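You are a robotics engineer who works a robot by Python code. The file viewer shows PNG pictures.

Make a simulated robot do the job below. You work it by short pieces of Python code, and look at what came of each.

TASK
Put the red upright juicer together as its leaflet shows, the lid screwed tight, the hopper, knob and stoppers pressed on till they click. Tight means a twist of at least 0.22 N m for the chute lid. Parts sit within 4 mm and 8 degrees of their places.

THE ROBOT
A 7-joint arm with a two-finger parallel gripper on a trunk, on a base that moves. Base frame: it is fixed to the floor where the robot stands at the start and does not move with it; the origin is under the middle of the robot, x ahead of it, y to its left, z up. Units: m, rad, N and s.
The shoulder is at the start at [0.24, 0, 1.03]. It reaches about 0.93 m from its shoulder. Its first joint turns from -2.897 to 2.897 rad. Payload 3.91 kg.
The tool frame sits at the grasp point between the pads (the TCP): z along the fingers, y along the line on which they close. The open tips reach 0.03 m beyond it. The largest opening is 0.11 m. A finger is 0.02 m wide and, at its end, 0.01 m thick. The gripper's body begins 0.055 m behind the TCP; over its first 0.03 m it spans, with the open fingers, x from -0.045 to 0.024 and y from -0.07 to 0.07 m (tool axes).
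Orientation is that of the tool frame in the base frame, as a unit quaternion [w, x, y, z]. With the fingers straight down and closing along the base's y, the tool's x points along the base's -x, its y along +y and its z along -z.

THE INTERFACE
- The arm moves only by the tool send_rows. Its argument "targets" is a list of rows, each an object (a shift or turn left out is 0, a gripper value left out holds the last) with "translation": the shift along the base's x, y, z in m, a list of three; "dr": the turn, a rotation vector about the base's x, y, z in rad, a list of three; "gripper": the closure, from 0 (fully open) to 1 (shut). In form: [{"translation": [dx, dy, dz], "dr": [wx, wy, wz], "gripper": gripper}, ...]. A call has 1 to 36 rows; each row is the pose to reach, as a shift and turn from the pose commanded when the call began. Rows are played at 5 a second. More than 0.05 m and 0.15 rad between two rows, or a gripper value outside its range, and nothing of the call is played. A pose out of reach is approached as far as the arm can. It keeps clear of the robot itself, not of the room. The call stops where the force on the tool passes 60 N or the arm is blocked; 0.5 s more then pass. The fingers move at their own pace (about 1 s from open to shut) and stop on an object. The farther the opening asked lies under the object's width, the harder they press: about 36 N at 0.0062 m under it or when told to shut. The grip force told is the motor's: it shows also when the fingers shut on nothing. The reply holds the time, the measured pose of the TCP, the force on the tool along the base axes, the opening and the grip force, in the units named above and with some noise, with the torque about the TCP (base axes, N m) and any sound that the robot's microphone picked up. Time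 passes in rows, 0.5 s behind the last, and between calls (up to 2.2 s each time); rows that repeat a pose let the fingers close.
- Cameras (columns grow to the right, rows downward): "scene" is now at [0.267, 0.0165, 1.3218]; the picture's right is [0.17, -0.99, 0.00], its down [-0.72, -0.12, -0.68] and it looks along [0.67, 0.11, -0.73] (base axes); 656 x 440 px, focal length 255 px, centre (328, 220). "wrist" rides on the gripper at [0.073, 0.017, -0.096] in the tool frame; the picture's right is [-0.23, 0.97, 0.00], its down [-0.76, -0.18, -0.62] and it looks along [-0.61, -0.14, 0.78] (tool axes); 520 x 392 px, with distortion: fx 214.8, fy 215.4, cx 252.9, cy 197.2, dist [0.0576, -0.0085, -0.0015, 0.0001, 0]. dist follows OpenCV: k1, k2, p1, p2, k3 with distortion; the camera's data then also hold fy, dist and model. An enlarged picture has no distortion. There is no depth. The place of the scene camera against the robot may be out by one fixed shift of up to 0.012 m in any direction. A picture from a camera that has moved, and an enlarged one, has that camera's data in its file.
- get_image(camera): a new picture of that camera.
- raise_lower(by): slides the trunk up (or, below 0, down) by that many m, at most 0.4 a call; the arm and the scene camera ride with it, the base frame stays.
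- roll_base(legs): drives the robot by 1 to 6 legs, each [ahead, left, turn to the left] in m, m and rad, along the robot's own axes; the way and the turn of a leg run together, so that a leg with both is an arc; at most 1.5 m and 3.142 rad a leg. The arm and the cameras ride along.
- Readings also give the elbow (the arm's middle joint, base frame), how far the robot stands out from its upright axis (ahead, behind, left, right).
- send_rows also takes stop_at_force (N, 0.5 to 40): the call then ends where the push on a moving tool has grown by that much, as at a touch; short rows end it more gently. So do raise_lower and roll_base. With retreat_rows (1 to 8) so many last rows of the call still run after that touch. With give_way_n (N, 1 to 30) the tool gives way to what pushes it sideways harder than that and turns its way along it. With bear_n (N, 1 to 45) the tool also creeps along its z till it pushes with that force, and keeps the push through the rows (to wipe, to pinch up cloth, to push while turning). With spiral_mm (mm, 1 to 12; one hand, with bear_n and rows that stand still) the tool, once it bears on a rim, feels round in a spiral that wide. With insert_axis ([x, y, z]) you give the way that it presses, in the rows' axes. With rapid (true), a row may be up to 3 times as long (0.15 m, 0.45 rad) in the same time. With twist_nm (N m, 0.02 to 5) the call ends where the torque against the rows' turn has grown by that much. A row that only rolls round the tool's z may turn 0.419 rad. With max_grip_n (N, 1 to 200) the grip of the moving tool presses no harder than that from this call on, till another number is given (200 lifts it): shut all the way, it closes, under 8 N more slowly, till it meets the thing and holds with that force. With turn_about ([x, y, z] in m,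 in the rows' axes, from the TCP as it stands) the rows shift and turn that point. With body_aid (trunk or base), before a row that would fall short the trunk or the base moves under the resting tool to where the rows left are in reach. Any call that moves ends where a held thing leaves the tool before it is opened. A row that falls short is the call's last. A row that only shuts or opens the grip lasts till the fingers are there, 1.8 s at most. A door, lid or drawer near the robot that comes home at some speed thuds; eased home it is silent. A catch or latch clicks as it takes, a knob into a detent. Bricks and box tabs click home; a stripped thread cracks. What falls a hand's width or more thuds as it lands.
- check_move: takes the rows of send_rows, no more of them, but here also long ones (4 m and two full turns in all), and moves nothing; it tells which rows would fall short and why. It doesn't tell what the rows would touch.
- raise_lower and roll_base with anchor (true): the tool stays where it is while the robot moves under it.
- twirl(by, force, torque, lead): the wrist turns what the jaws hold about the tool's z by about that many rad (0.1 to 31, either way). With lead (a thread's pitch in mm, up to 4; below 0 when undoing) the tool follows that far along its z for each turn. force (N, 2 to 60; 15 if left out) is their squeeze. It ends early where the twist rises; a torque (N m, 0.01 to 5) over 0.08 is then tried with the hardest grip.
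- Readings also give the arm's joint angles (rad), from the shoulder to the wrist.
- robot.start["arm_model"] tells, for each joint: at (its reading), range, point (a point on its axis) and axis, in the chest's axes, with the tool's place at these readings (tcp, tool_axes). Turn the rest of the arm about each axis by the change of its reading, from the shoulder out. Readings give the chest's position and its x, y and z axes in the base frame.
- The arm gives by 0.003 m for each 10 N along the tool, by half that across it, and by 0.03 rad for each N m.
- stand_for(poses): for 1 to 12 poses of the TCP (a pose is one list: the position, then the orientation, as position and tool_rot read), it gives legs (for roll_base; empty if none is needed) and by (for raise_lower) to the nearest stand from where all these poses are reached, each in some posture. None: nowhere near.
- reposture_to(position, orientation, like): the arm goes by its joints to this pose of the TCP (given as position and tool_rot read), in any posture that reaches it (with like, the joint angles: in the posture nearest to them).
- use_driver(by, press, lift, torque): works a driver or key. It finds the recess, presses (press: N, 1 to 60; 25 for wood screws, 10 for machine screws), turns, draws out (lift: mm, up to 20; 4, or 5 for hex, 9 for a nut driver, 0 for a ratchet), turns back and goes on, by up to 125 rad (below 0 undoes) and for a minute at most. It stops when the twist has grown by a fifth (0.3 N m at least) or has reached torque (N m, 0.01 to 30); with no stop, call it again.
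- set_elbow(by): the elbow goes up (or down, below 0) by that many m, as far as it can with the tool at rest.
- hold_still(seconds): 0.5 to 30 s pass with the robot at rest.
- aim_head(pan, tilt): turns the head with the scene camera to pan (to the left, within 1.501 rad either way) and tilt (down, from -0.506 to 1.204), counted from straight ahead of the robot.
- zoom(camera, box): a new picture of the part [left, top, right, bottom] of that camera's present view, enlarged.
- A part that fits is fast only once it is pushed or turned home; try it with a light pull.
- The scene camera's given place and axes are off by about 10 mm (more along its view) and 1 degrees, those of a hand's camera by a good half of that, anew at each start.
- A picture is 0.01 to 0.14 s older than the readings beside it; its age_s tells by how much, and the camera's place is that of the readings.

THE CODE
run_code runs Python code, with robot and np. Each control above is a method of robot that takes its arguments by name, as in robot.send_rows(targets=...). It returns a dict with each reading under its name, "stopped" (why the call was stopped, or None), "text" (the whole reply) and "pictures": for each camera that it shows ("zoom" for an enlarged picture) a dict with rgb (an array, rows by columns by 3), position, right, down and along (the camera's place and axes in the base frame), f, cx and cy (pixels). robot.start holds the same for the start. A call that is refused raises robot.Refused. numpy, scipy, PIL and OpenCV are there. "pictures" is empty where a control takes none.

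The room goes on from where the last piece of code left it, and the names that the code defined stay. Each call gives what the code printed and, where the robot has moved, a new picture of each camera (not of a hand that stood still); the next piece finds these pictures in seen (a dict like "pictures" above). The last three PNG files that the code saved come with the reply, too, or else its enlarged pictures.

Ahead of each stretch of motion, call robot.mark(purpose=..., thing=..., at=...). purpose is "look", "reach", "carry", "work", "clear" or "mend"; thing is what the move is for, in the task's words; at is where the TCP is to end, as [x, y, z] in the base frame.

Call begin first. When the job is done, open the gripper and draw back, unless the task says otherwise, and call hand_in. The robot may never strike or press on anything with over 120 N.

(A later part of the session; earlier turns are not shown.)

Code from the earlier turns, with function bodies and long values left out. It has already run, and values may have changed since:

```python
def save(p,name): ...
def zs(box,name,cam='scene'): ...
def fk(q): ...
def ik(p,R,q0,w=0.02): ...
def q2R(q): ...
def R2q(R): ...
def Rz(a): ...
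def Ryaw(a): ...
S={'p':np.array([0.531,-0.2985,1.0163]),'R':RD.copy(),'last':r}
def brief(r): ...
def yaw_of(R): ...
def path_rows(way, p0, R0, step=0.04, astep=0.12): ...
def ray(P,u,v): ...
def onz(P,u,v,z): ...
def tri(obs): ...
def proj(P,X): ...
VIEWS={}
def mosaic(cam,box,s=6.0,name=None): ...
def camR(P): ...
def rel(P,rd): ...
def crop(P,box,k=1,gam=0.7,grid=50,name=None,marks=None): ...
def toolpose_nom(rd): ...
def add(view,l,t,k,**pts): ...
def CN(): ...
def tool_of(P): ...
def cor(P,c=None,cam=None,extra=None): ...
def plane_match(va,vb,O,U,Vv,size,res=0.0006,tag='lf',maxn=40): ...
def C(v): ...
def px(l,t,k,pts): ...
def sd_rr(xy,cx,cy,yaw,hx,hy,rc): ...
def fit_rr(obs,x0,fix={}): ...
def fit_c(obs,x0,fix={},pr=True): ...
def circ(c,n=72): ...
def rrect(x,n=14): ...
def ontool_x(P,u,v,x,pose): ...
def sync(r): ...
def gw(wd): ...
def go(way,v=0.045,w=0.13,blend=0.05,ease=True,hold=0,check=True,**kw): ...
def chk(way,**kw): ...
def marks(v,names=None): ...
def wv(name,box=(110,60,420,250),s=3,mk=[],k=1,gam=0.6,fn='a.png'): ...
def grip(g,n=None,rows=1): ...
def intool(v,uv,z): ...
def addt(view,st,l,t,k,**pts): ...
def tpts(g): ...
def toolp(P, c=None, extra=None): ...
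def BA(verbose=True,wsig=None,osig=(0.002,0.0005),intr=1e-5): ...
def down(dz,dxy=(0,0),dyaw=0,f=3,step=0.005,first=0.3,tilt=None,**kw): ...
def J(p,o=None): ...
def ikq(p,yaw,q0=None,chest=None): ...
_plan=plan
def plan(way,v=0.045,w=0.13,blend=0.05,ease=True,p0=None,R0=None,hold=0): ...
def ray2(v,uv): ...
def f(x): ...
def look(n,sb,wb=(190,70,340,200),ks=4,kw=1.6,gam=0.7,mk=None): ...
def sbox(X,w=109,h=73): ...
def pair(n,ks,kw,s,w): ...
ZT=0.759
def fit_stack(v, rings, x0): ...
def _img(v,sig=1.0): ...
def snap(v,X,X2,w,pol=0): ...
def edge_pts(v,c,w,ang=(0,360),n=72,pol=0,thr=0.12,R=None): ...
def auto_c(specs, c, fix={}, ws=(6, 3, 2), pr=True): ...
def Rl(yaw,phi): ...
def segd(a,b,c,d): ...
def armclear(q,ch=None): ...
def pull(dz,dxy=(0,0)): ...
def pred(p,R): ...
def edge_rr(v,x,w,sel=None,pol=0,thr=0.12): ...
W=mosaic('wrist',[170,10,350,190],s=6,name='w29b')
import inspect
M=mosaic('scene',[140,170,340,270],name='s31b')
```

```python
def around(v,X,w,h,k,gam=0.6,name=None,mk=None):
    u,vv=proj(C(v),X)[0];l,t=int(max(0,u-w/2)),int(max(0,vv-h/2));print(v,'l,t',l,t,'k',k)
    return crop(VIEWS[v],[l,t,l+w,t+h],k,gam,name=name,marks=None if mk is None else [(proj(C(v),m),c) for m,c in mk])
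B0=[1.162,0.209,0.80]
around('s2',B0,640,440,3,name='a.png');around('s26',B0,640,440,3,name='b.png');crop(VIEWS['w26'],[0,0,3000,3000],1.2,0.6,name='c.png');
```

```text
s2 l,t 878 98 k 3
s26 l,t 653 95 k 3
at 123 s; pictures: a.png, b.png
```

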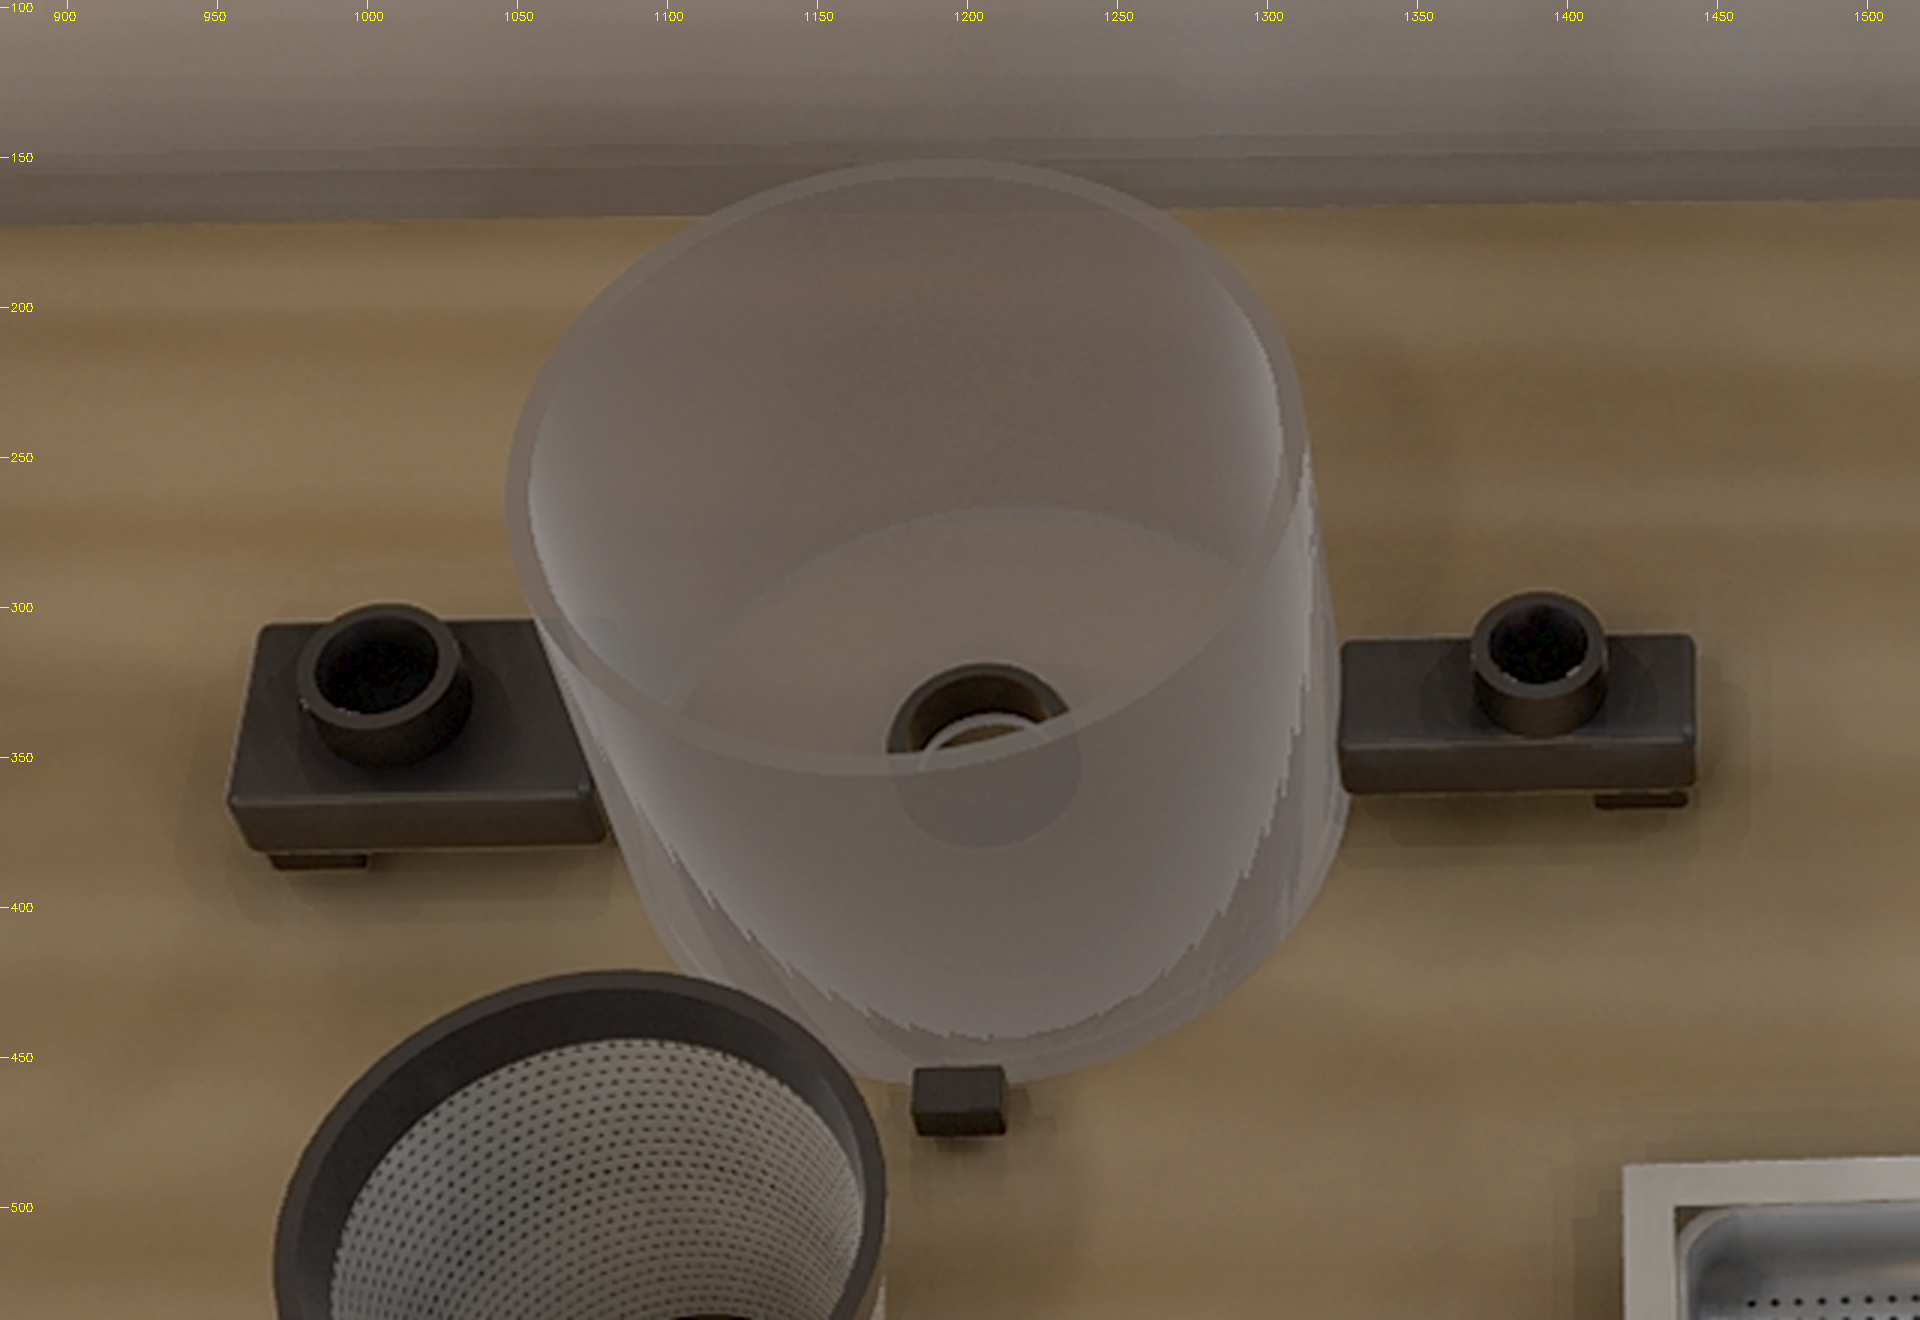

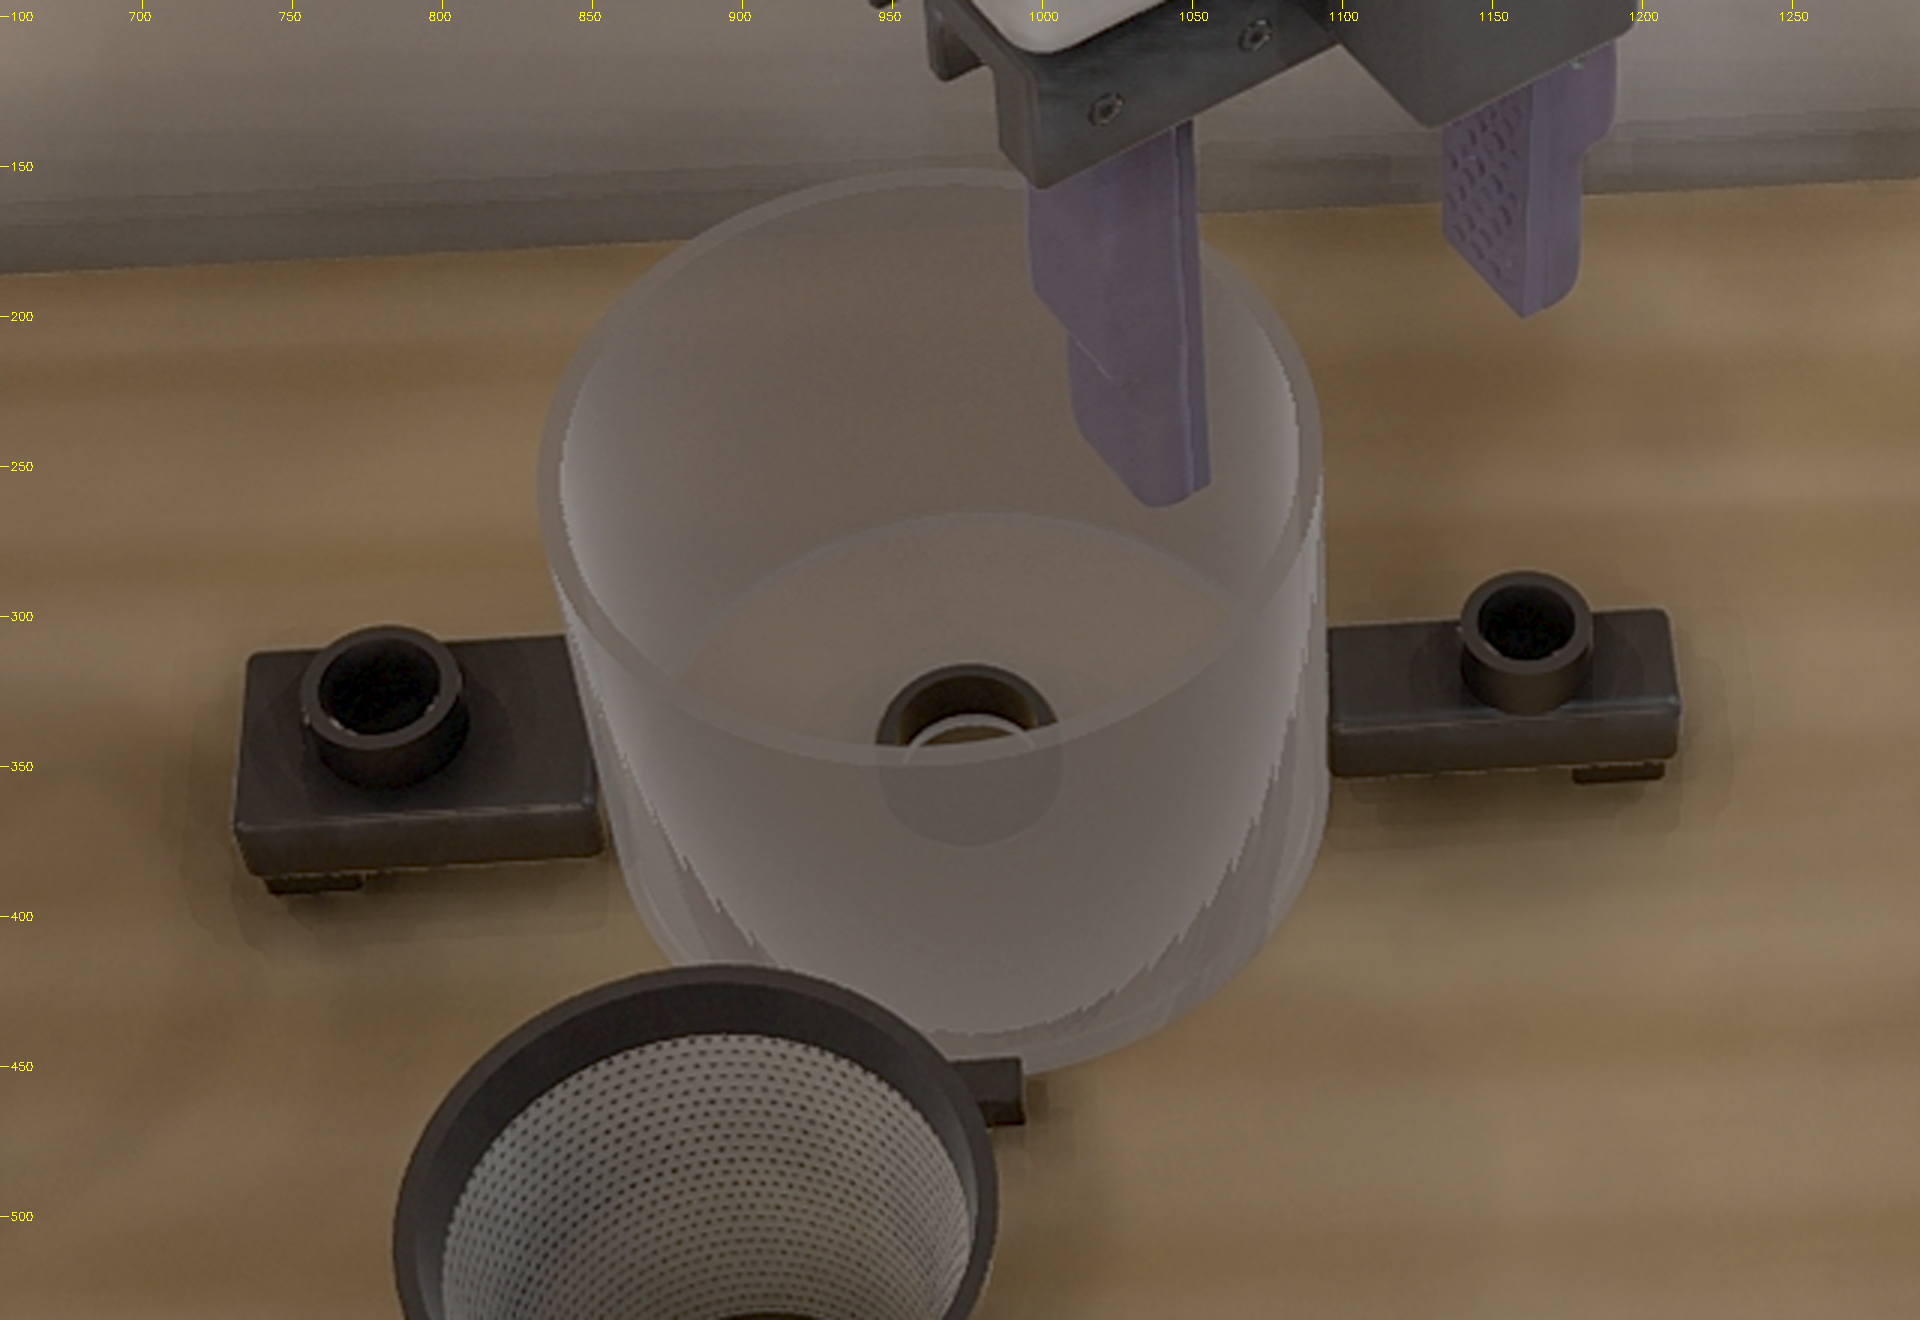

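View /workdir/runs/start0/c.png

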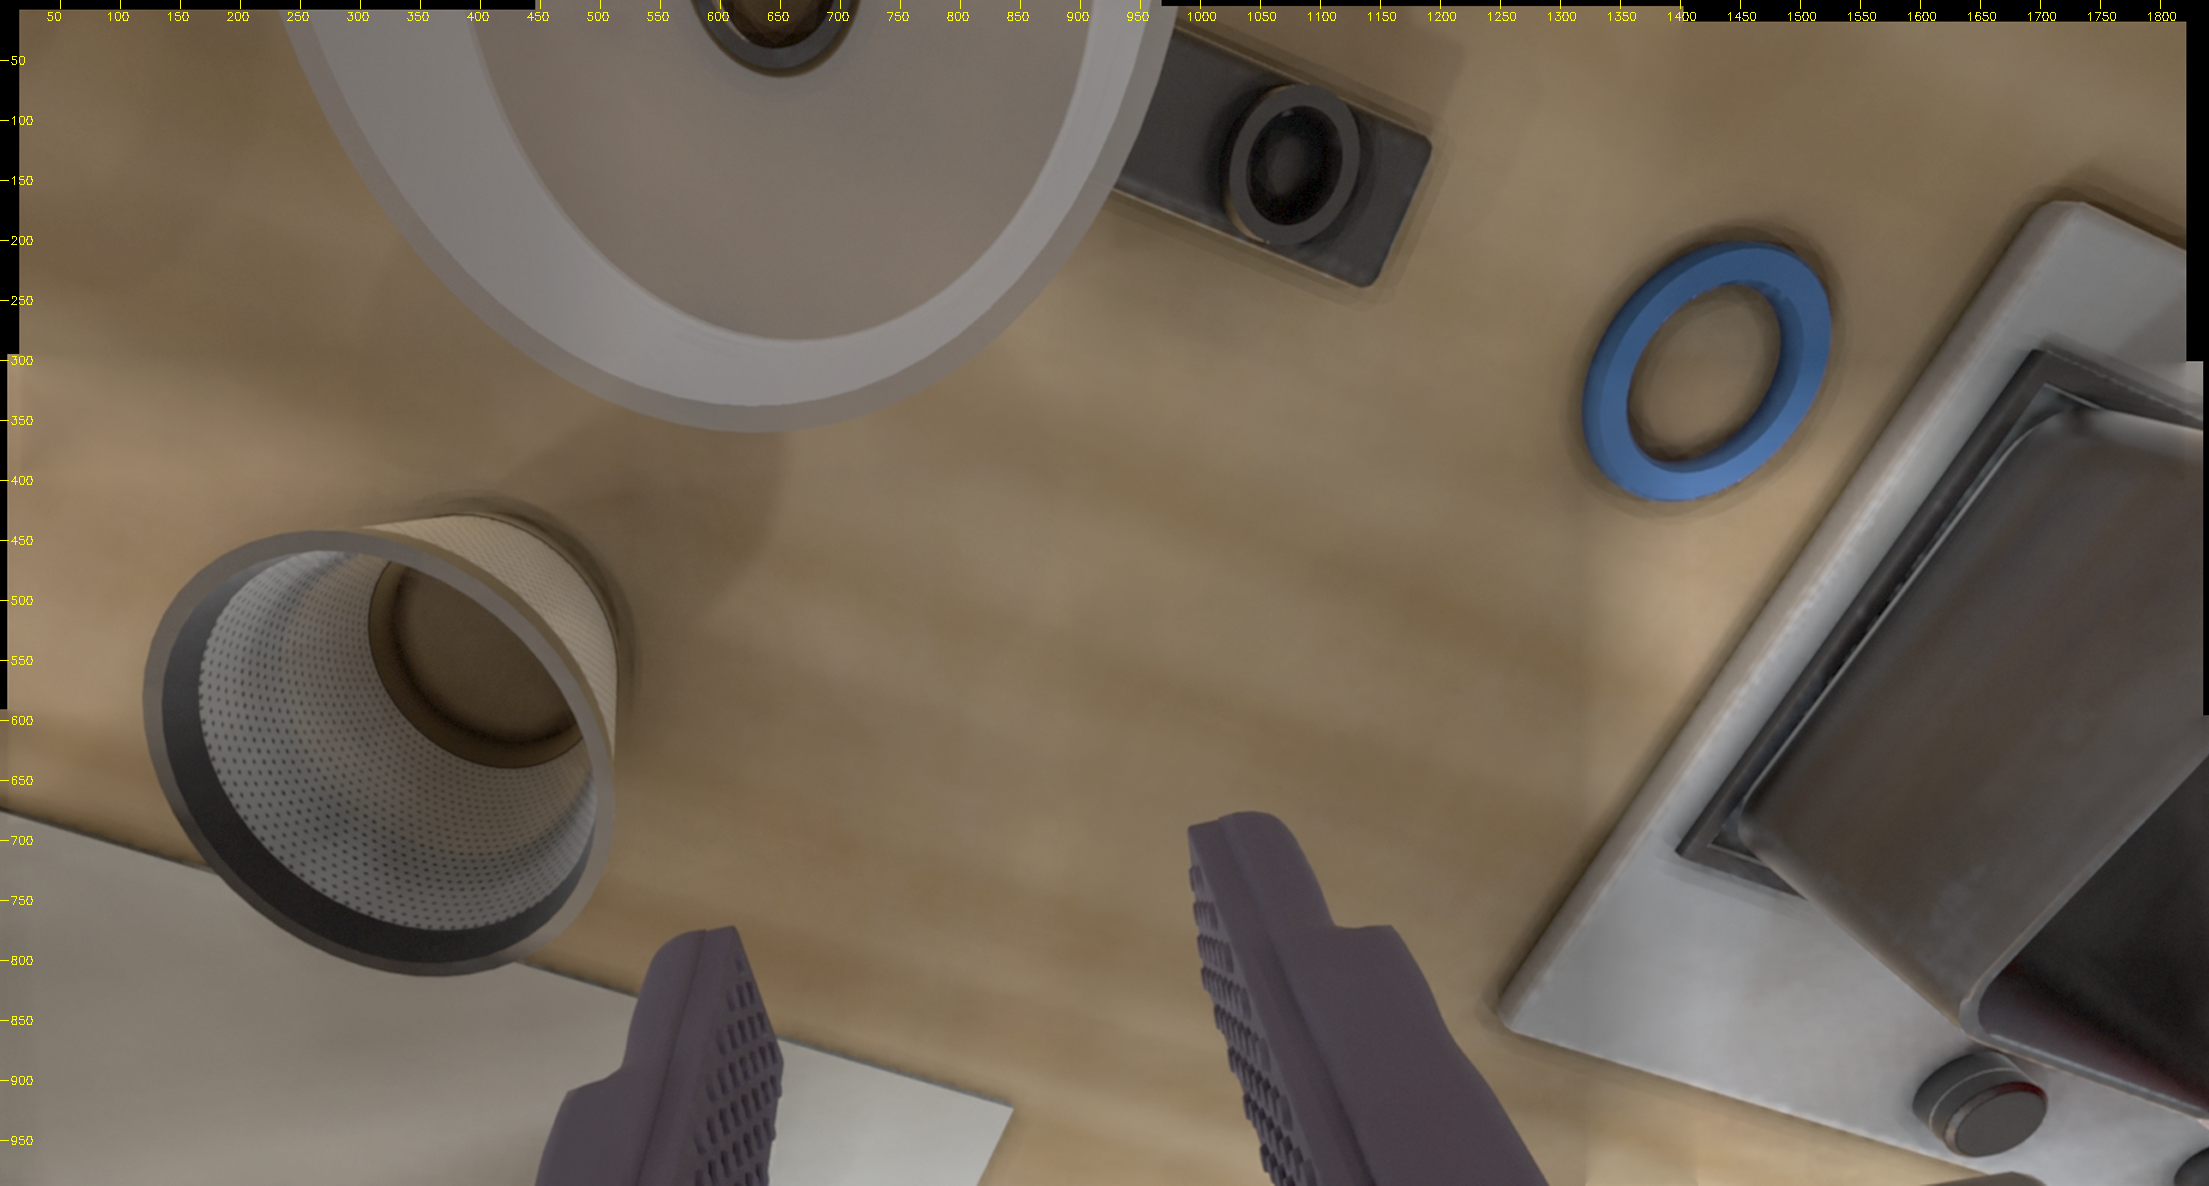

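```python
a2=lambda pts:px(878,98,3,pts);a26=lambda pts:px(653,95,3,pts);aw=lambda pts:px(0,0,1.2,pts)
print('rim outer');BO=fit_c([('s2',a2([(950,158),(505,495),(860,775),(1303,420),(700,219),(1150,198),(600,685),(1150,700)])),('s26',a26([(950,168),(537,490),(915,767),(1322,450),(700,232),(650,680),(1200,672)])),('w26',aw([(755,433),(283,15),(1180,10),(450,298),(1050,295)]))],[1.162,0.209,0.856,0.065])
print('rim inner');BI=fit_c([('s2',a2([(950,176),(529,495),(860,754),(1282,440)])),('s26',a26([(950,185),(561,490),(915,746),(1298,450)])),('w26',aw([(755,406),(316,15),(1148,10)]))],[1.162,0.209,0.856,0.061])
print('hub');HB=fit_c([('s2',a2([(985,662),(889,745),(1065,700)])),('s26',a26([(968,663),(876,738),(1055,715)])),('w26',aw([(780,70),(692,4),(857,4)]))],[1.162,0.209,0.78,0.016])
print('hub in');fit_c([('s2',a2([(985,672),(908,740),(1050,710)])),('s26',a26([(968,675),(895,735),(1040,720)])),('w26',aw([(778,48),(718,4),(832,4)]))],[1.162,0.209,HB[2],0.013],fix={'z':HB[2]})
print('sock R');SR=fit_c([('s2',a2([(1538,591),(1472,648),(1540,699),(1607,648)])),('s26',a26([(1525,571),(1461,625),(1525,676),(1591,622)])),('w26',aw([(1308,84),(1229,175),(1283,245),(1359,155)]))],[1.162,0.11,0.80,0.016])
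print('sock R in');fit_c([('s2',a2([(1538,603),(1489,645),(1540,684),(1589,645)])),('s26',a26([(1525,584),(1478,625),(1525,661),(1574,622)])),('w26',aw([(1303,106),(1246,175),(1286,225),(1342,158)]))],[1.162,0.11,0.80,0.016],fix={'z':SR[2]})
print('sock L');SL=fit_c([('s2',a2([(385,603),(298,675),(372,729),(458,660)])),('s26',a26([(388,626),(301,695),(378,751),(462,682)]))],[1.162,0.31,0.80,0.016],fix={'z':SR[2]})
fit_c([('s2',a2([(383,617),(316,672),(372,714),(439,660)])),('s26',a26([(386,640),(319,693),(378,735),(443,682)]))],[1.162,0.31,0.80,0.016],fix={'z':SR[2]})
print('key',[onz(C('s2'),*uv,z).round(4) for uv,z in zip(a2([(918,1136),(1006,1134)]),[ZT,ZT])],[onz(C('s2'),*uv,ZT+0.007).round(4) for uv in a2([(913,1105),(1003,1103),(915,1068),(1003,1066)])])
print('bottom');fit_c([('s2',a2([(1349,800),(1250,985),(1050,1078),(690,985),(900,1082)])),('s26',a26([(1050,1068),(1200,1000),(1300,870),(640,900)]))],[1.162,0.209,ZT,0.065],fix={'z':ZT})
print('floor');fit_c([('s2',a2([(1020,506),(750,602),(1235,562)])),('s26',a26([(980,511),(740,608),(1225,592)])),('w26',aw([(800,341),(470,20),(1092,20)]))],[1.162,0.209,ZT,0.061])
print('strainer');ST=fit_c([('s2',a2([(630,969),(273,1255),(886,1190),(400,1045),(800,1025)])),('s26',a26([(725,963),(393,1240),(998,1200),(500,1048),(900,1020)])),('w26',aw([(330,530),(143,695),(435,977),(614,800)]))],[1.027,0.236,0.83,0.046])
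```

```text
rim outer
{'cx': 1.1649, 'cy': 0.2104, 'z': 0.8536, 'r': 0.0659} res [-0.2  0.1  0.1 -0.5  0.1  0.9 -0.4  1.6 -0.4  0.2  0.2 -0.4  0.4 -1.1 -0.1 -0.5 -0.4 -0.   0.7  0.7]
rim inner
{'cx': 1.1653, 'cy': 0.2107, 'z': 0.8528, 'r': 0.0618} res [ 0.   0.3 -0.1  0.2 -0.1  0.1 -0.1 -0.1  0.3 -0.8 -0.2]
hub
{'cx': 1.1658, 'cy': 0.2109, 'z': 0.7731, 'r': 0.0166} res [-0.1 -0.2 -0.1  0.1 -0.  -0.1 -0.3  0.4  0.4]
hub in
{'cx': 1.1665, 'cy': 0.2109, 'z': 0.7731, 'r': 0.0133} res [ 0.3 -0.1 -0.3 -0.  -0.1  0.2  0.5 -0.  -0.3]
sock R
{'cx': 1.1784, 'cy': 0.1096, 'z': 0.7972, 'r': 0.0119} res [ 0.1 -0.1  0.   0.1  0.1 -0.1  0.1 -0.4  0.   0.1  0.  -0. ]
sock R in
{'cx': 1.1786, 'cy': 0.1097, 'z': 0.7972, 'r': 0.0088} res [ 0.4 -0.  -0.   0.1  0.  -0.1 -0.  -0.3 -0.1  0.   0.2 -0. ]
sock L
{'cx': 1.1527, 'cy': 0.3119, 'z': 0.7972, 'r': 0.014} res [ 0.  -0.  -0.2 -0.2 -0.1  0.   0.1  0.3]
{'cx': 1.1528, 'cy': 0.312, 'z': 0.7972, 'r': 0.0107} res [ 0.   0.  -0.1 -0.2 -0.1  0.  -0.   0.3]
key [array([1.0895, 0.2087, 0.759 ]), array([1.0914, 0.1935, 0.759 ])] [array([1.0915, 0.2089, 0.766 ]), array([1.0935, 0.1934, 0.766 ]), array([1.099 , 0.2101, 0.766 ]), array([1.101 , 0.1949, 0.766 ])]
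bottom
{'cx': 1.1652, 'cy': 0.2107, 'z': 0.759, 'r': 0.0652} res [ 0.4  1.4  0.4  1.2  0.  -0.4 -0.7 -1.5 -0.5]
floor
{'cx': 1.1654, 'cy': 0.2101, 'z': 0.7638, 'r': 0.0614} res [-0.3  0.5  1.6  0.  -1.7 -0.1 -0.1  0.1 -0.1]
strainer
{'cx': 1.0166, 'cy': 0.2293, 'z': 0.8496, 'r': 0.0453} res [ 0.2  0.2 -0.1 -0.1 -0.1  0.5  0.1 -0.1 -0.7 -0.2  0.  -0.2  0.1  0.2]
at 123 s; pictures: none, as the robot has not moved
```

```python
BC=np.array([1.1655,0.2107]);BY=0.1266;bex=np.array([np.cos(BY),np.sin(BY)]);bey=np.array([-np.sin(BY),np.cos(BY)])
for sgn in (1,-1):
    g=BC+sgn*0.0635*bey
    for z in (0.93,0.833):
        print(sgn,g.round(4),z,pred([*g,z],Ryaw(np.pi+BY)))
g=BC+0.0635*bey
chk([([1.1818,-0.2493,1.02],None,gw(0.034)),([g[0],g[1],0.98],np.pi+BY,None),([g[0],g[1],0.833],None,None)])
print(armclear(S['last']['joint angles']))
```

```text
1 [1.1575 0.2737] 0.93 (array([-0.47,  1.77,  1.82,  1.68,  1.4 ,  1.31, -0.69]), {'elbow': array([0.843, 0.431, 1.222]), 'upper': np.float64(0.213), 'fore': np.float64(0.195), 'elb': np.float64(0.201), 'wrist': np.float64(0.279)})
1 [1.1575 0.2737] 0.833 (array([-0.41,  1.67,  1.98,  1.62,  1.49,  1.15, -0.7 ]), {'elbow': array([0.861, 0.424, 1.181]), 'upper': np.float64(0.175), 'fore': np.float64(0.149), 'elb': np.float64(0.158), 'wrist': np.float64(0.276)})
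-1 [1.1735 0.1477] 0.93 (array([-0.24,  1.76,  1.81,  1.69,  1.4 ,  1.31, -0.93]), {'elbow': array([0.907, 0.376, 1.222]), 'upper': np.float64(0.198), 'fore': np.float64(0.213), 'elb': np.float64(0.202), 'wrist': np.float64(0.283)})
-1 [1.1735 0.1477] 0.833 (array([-0.18,  1.65,  1.97,  1.63,  1.51,  1.17, -0.95]), {'elbow': array([0.921, 0.366, 1.177]), 'upper': np.float64(0.164), 'fore': np.float64(0.173), 'elb': np.float64(0.162), 'wrist': np.float64(0.28)})
18 rows: every row is in reach
{'elbow': array([0.994, 0.057, 1.195]), 'upper': np.float64(0.167), 'fore': np.float64(0.22), 'elb': np.float64(0.196), 'wrist': np.float64(0.409)}
at 123 s; pictures: scene, wrist
```

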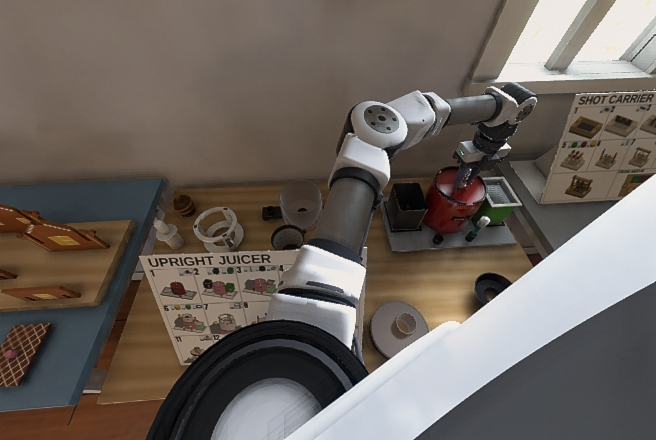

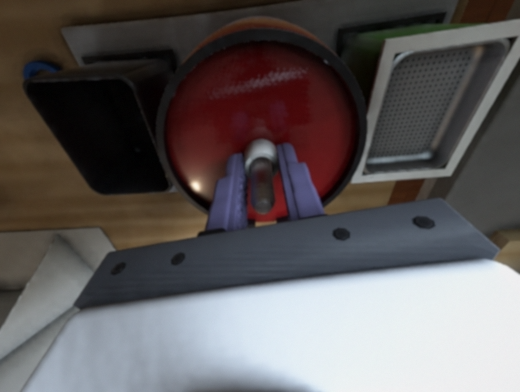

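```python
robot.mark(purpose='clear',thing='white sleeve',at=[1.182,-0.249,1.02])
r=grip(gw(0.034))
robot.mark(purpose='reach',thing='bowl',at=[g[0],g[1],0.836])
r=go([([1.1818,-0.2488,1.04],None,None),([g[0],g[1]-0.04,0.97],np.pi+BY,gw(0.026)),([g[0],g[1],0.905],None,None)],blend=[0.028,0.05])
M=mosaic('scene',sbox([1.1655,0.2107,0.83]),name='s32');W=mosaic('wrist',[130,0,440,250],s=4,name='w32')
mk=[(circ([*BC,0.853,0.0655]),(255,0,255)),(circ([*BC,0.773,0.0166],24),(0,255,0))]
crop(M,[0,0,3000,3000],2,0.6,name='a.png',marks=[(proj(C('s32'),m),c) for m,c in mk]);crop(W,[0,0,3000,3000],1.2,0.6,name='b.png',marks=[(proj(C('w32'),m),c) for m,c in mk]);
```

```text
t 124.9 TCP [ 1.1823 -0.2485  0.9511] yaw -2.883 z [0.0015 0.0022] F [0.1, 0.3, 0.1] T [-0.01, -0.01, -0.02] w 0.0338 ff 0.1 stop: None
  q [0.724, 1.689, 1.805, 1.014, 1.347, 1.44, -1.372] elb [0.9919, 0.0539, 1.1965] chest [0.5597, 0.0772, 1.1615]
  >> mean force: [0.12, 0.07, 0.24]
  >> joints allow a turn about the tool's z of: [4.363, -1.571]
Traceback (most recent call last):
  File "code92", line 4, in <module>
    r=go([([1.1818,-0.2488,1.04],None,None),([g[0],g[1]-0.04,0.97],np.pi+BY,gw(0.026)),([g[0],g[1],0.905],None,None)],blend=[0.028,0.05])
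  File "code21", line 48, in go
    rows=plan(way,v,w,blend,ease,hold=hold)
  File "code43", line 3, in plan
    rows=_plan(way,v,w,blend,ease,p0,R0,hold);prev=np.zeros(3)
  File "code21", line 25, in plan
    if i<len(Z)-1 and blend>0:
                      ^^^^^^^
TypeError: '>' not supported between instances of 'list' and 'int'
at 125 s; pictures: scene, wrist
```

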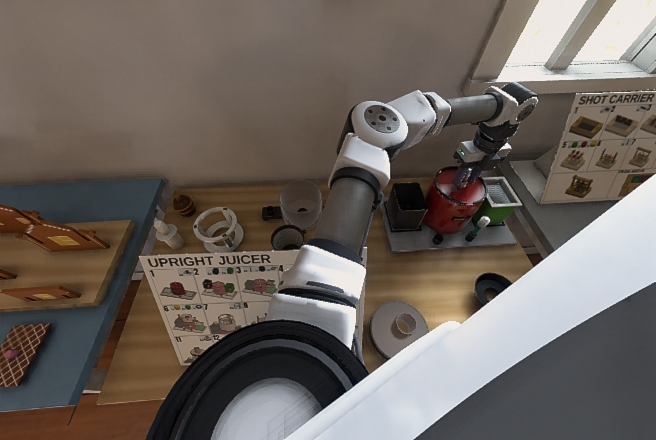

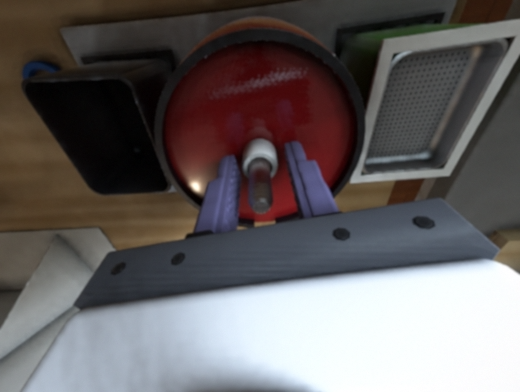

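```python
src=inspect.getsource(_plan).replace('def plan(','def _plan(').replace('and blend>0:','and np.max(blend)>0:')
exec(src,globals())
r=go([([1.1823,-0.2485,1.04],None,None),([g[0],g[1]-0.04,0.97],np.pi+BY,gw(0.026)),([g[0],g[1],0.905],None,None)],blend=[0.028,0.05])
M=mosaic('scene',sbox([1.1655,0.2107,0.83]),name='s32');W=mosaic('wrist',[130,0,440,250],s=4,name='w32')
def show(v,mk=[],k=2,gam=0.6,name='a.png',box=(0,0,4000,4000)):
    crop(VIEWS[v],list(box),k,gam,name=name,marks=[(proj(C(v),m),c) for m,c in mk])
MAG=(255,0,255);GRN=(0,255,0);CYA=(0,255,255)
mk=[(circ([*BC,0.853,0.0655]),MAG),(circ([*BC,0.773,0.0166],24),GRN)]
show('s32',mk,2);show('w32',mk,1.2,name='b.png')
```

```text
t 128.6 TCP [1.1588 0.2734 0.901 ] yaw -3.017 z [ 0.0035 -0.001 ] F [0.5, -1.0, 0.0] T [-0.01, 0.0, 0.0] w 0.0259 ff 0.0 stop: None
  q [-0.466, 1.703, 1.834, 1.663, 1.461, 1.295, -0.695] elb [0.8437, 0.4311, 1.2011] chest [0.5597, 0.0773, 1.1615]
  >> joints allow a turn about the tool's z of: [3.665, -2.269]
at 129 s; pictures: scene, wrist, a.png, b.png
```

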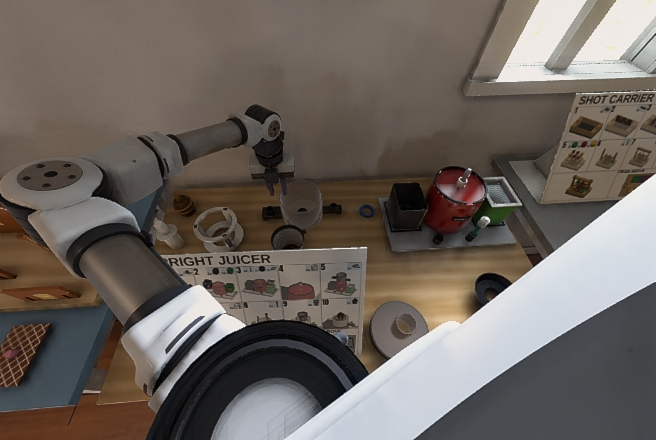

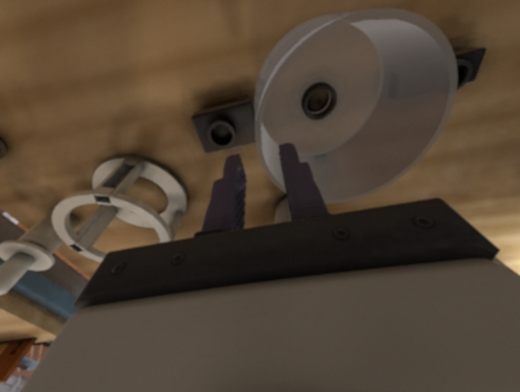

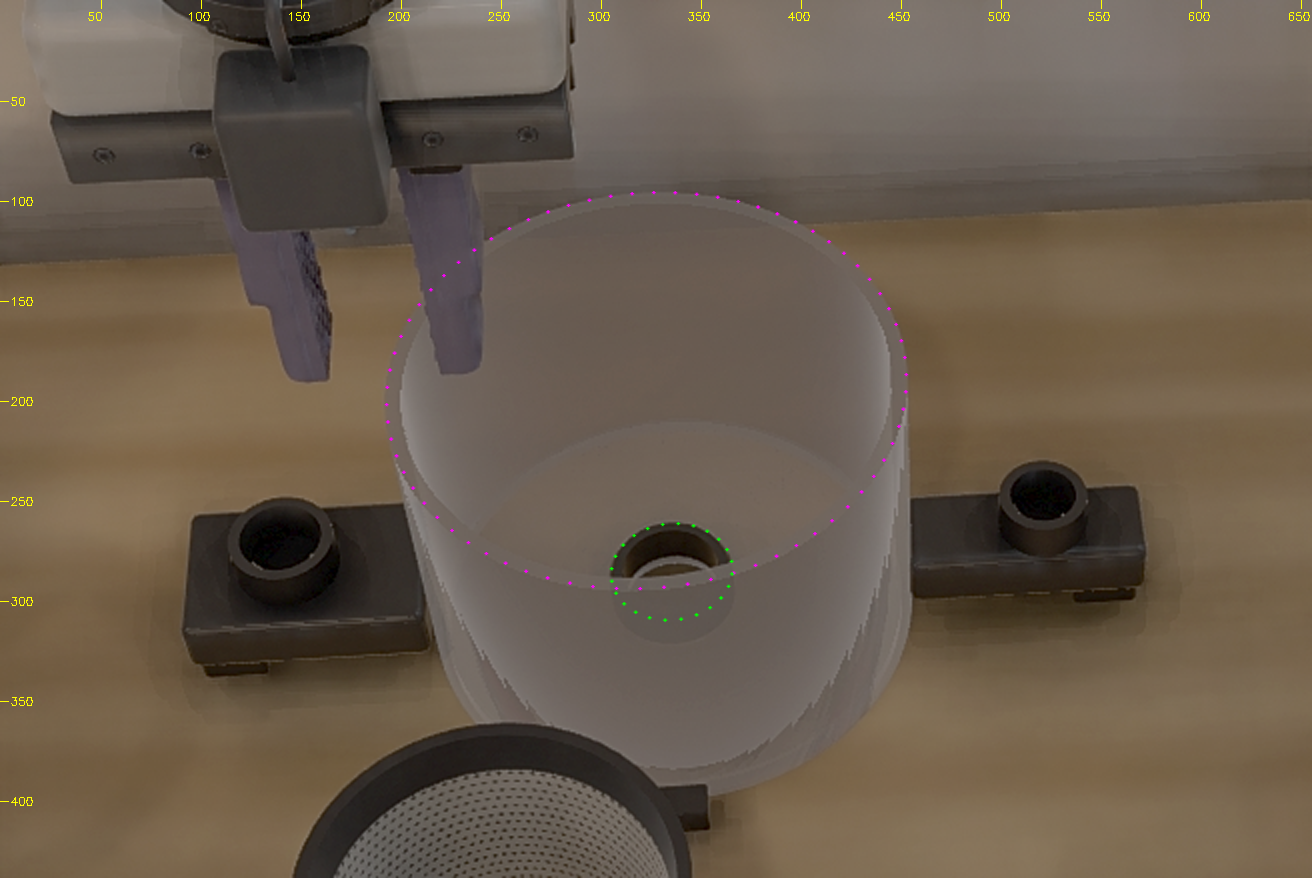

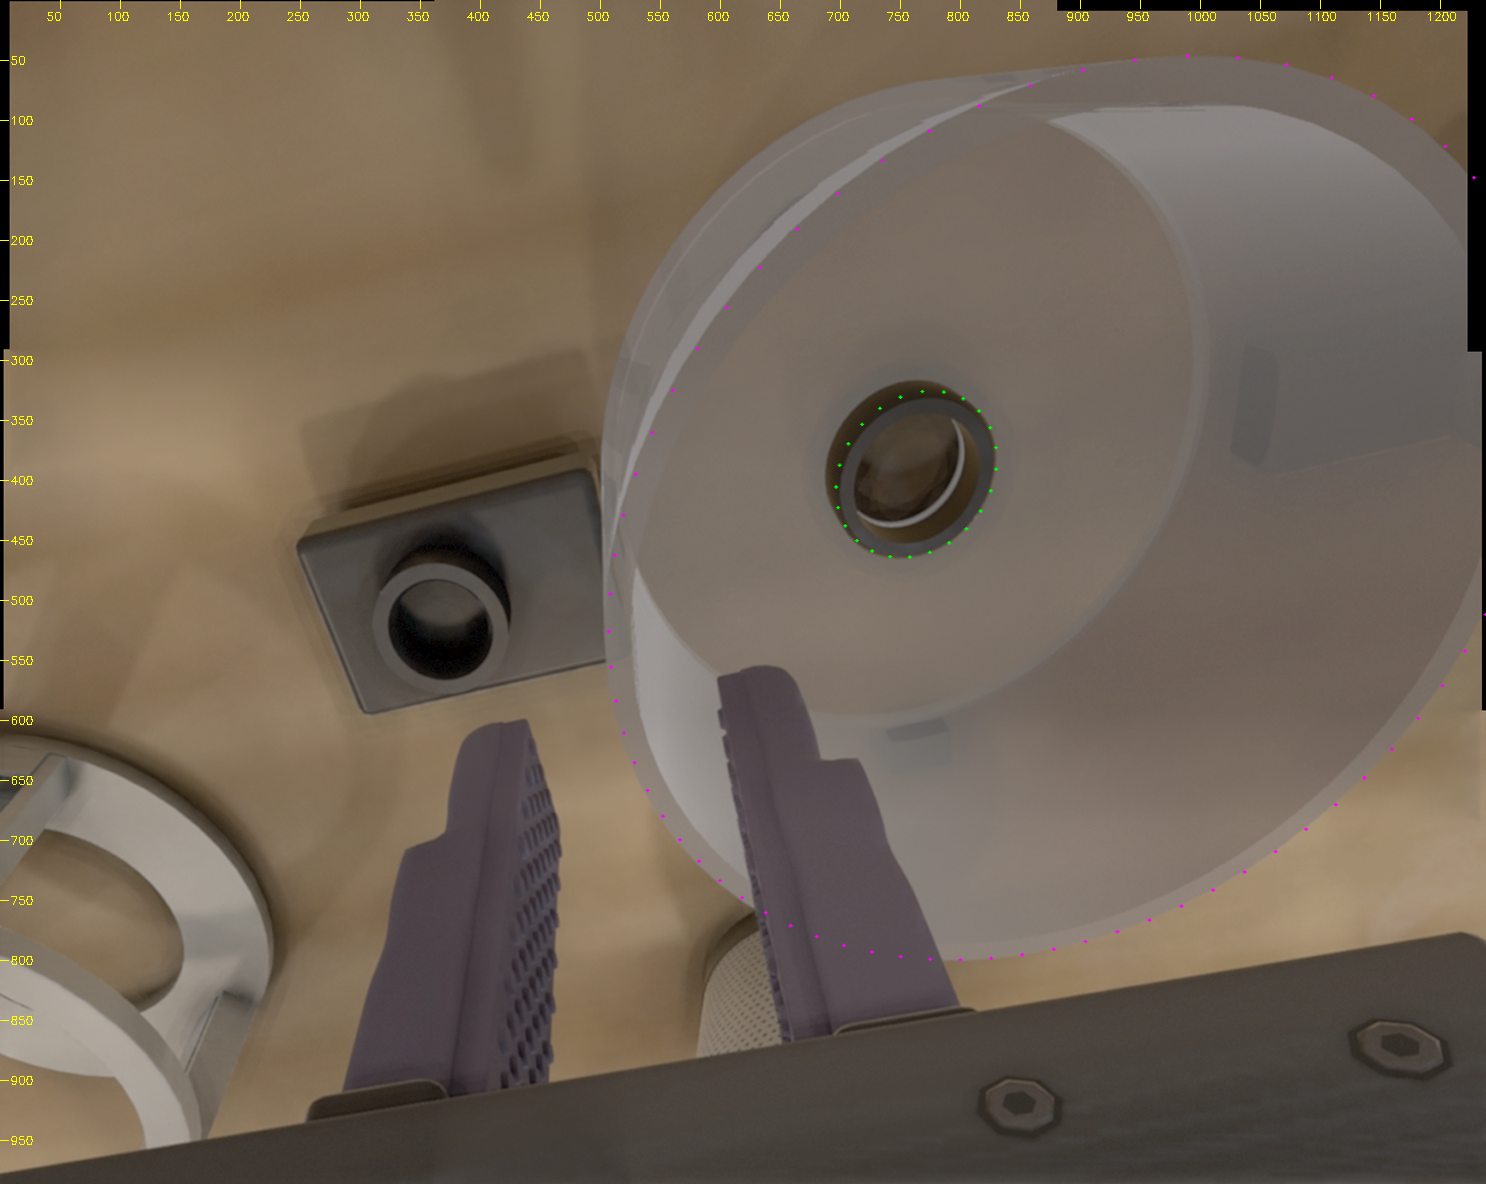

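```python
mosaic('wrist',[0,130,210,330],s=4,name='w32b');mosaic('scene',[140,175,260,265],name='s32b')
g=BC+0.0632*bey
r=go([([g[0],g[1],0.836],np.pi+BY,None)],v=0.03)
robot.mark(purpose='reach',thing='bowl',at=[g[0],g[1],0.836])
r=grip(1.0,200)
M=mosaic('scene',sbox([1.1655,0.2107,0.83]),name='s33');W=mosaic('wrist',[130,0,520,250],s=3,name='w33')
mk=[(circ([*BC,0.853,0.0655]),MAG),(circ([*BC,0.773,0.0166],24),GRN),(circ(SL,24),GRN),(circ(SR,24),GRN)]
show('s33',mk,2);show('w33',mk,1.2,name='b.png')
```

```text
t 129.6 TCP [1.1554 0.2724 0.837 ] yaw -3.014 z [0.0034 0.001 ] F [0.4, -0.5, -0.3] T [0.01, -0.01, 0.0] w 0.0259 ff 0.1 stop: None
  q [-0.442, 1.616, 1.923, 1.634, 1.548, 1.215, -0.709] elb [0.8554, 0.4266, 1.1671] chest [0.5598, 0.0773, 1.1615]
  >> joints allow a turn about the tool's z of: [3.665, -2.269]
t 130.4 TCP [1.155  0.2723 0.8362] yaw -3.016 z [-0.0045 -0.0011] F [0.8, 0.5, -0.2] T [0.03, 0.12, 0.03] w 0.0045 ff 36.4 stop: None
  q [-0.438, 1.616, 1.922, 1.627, 1.541, 1.222, -0.703] elb [0.8527, 0.428, 1.1671] chest [0.5597, 0.0773, 1.1614]
  >> mean force: [0.02, 0.06, 0.29]
  >> joints allow a turn about the tool's z of: [3.665, -2.269]
at 130 s; pictures: scene, wrist, a.png, b.png
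```

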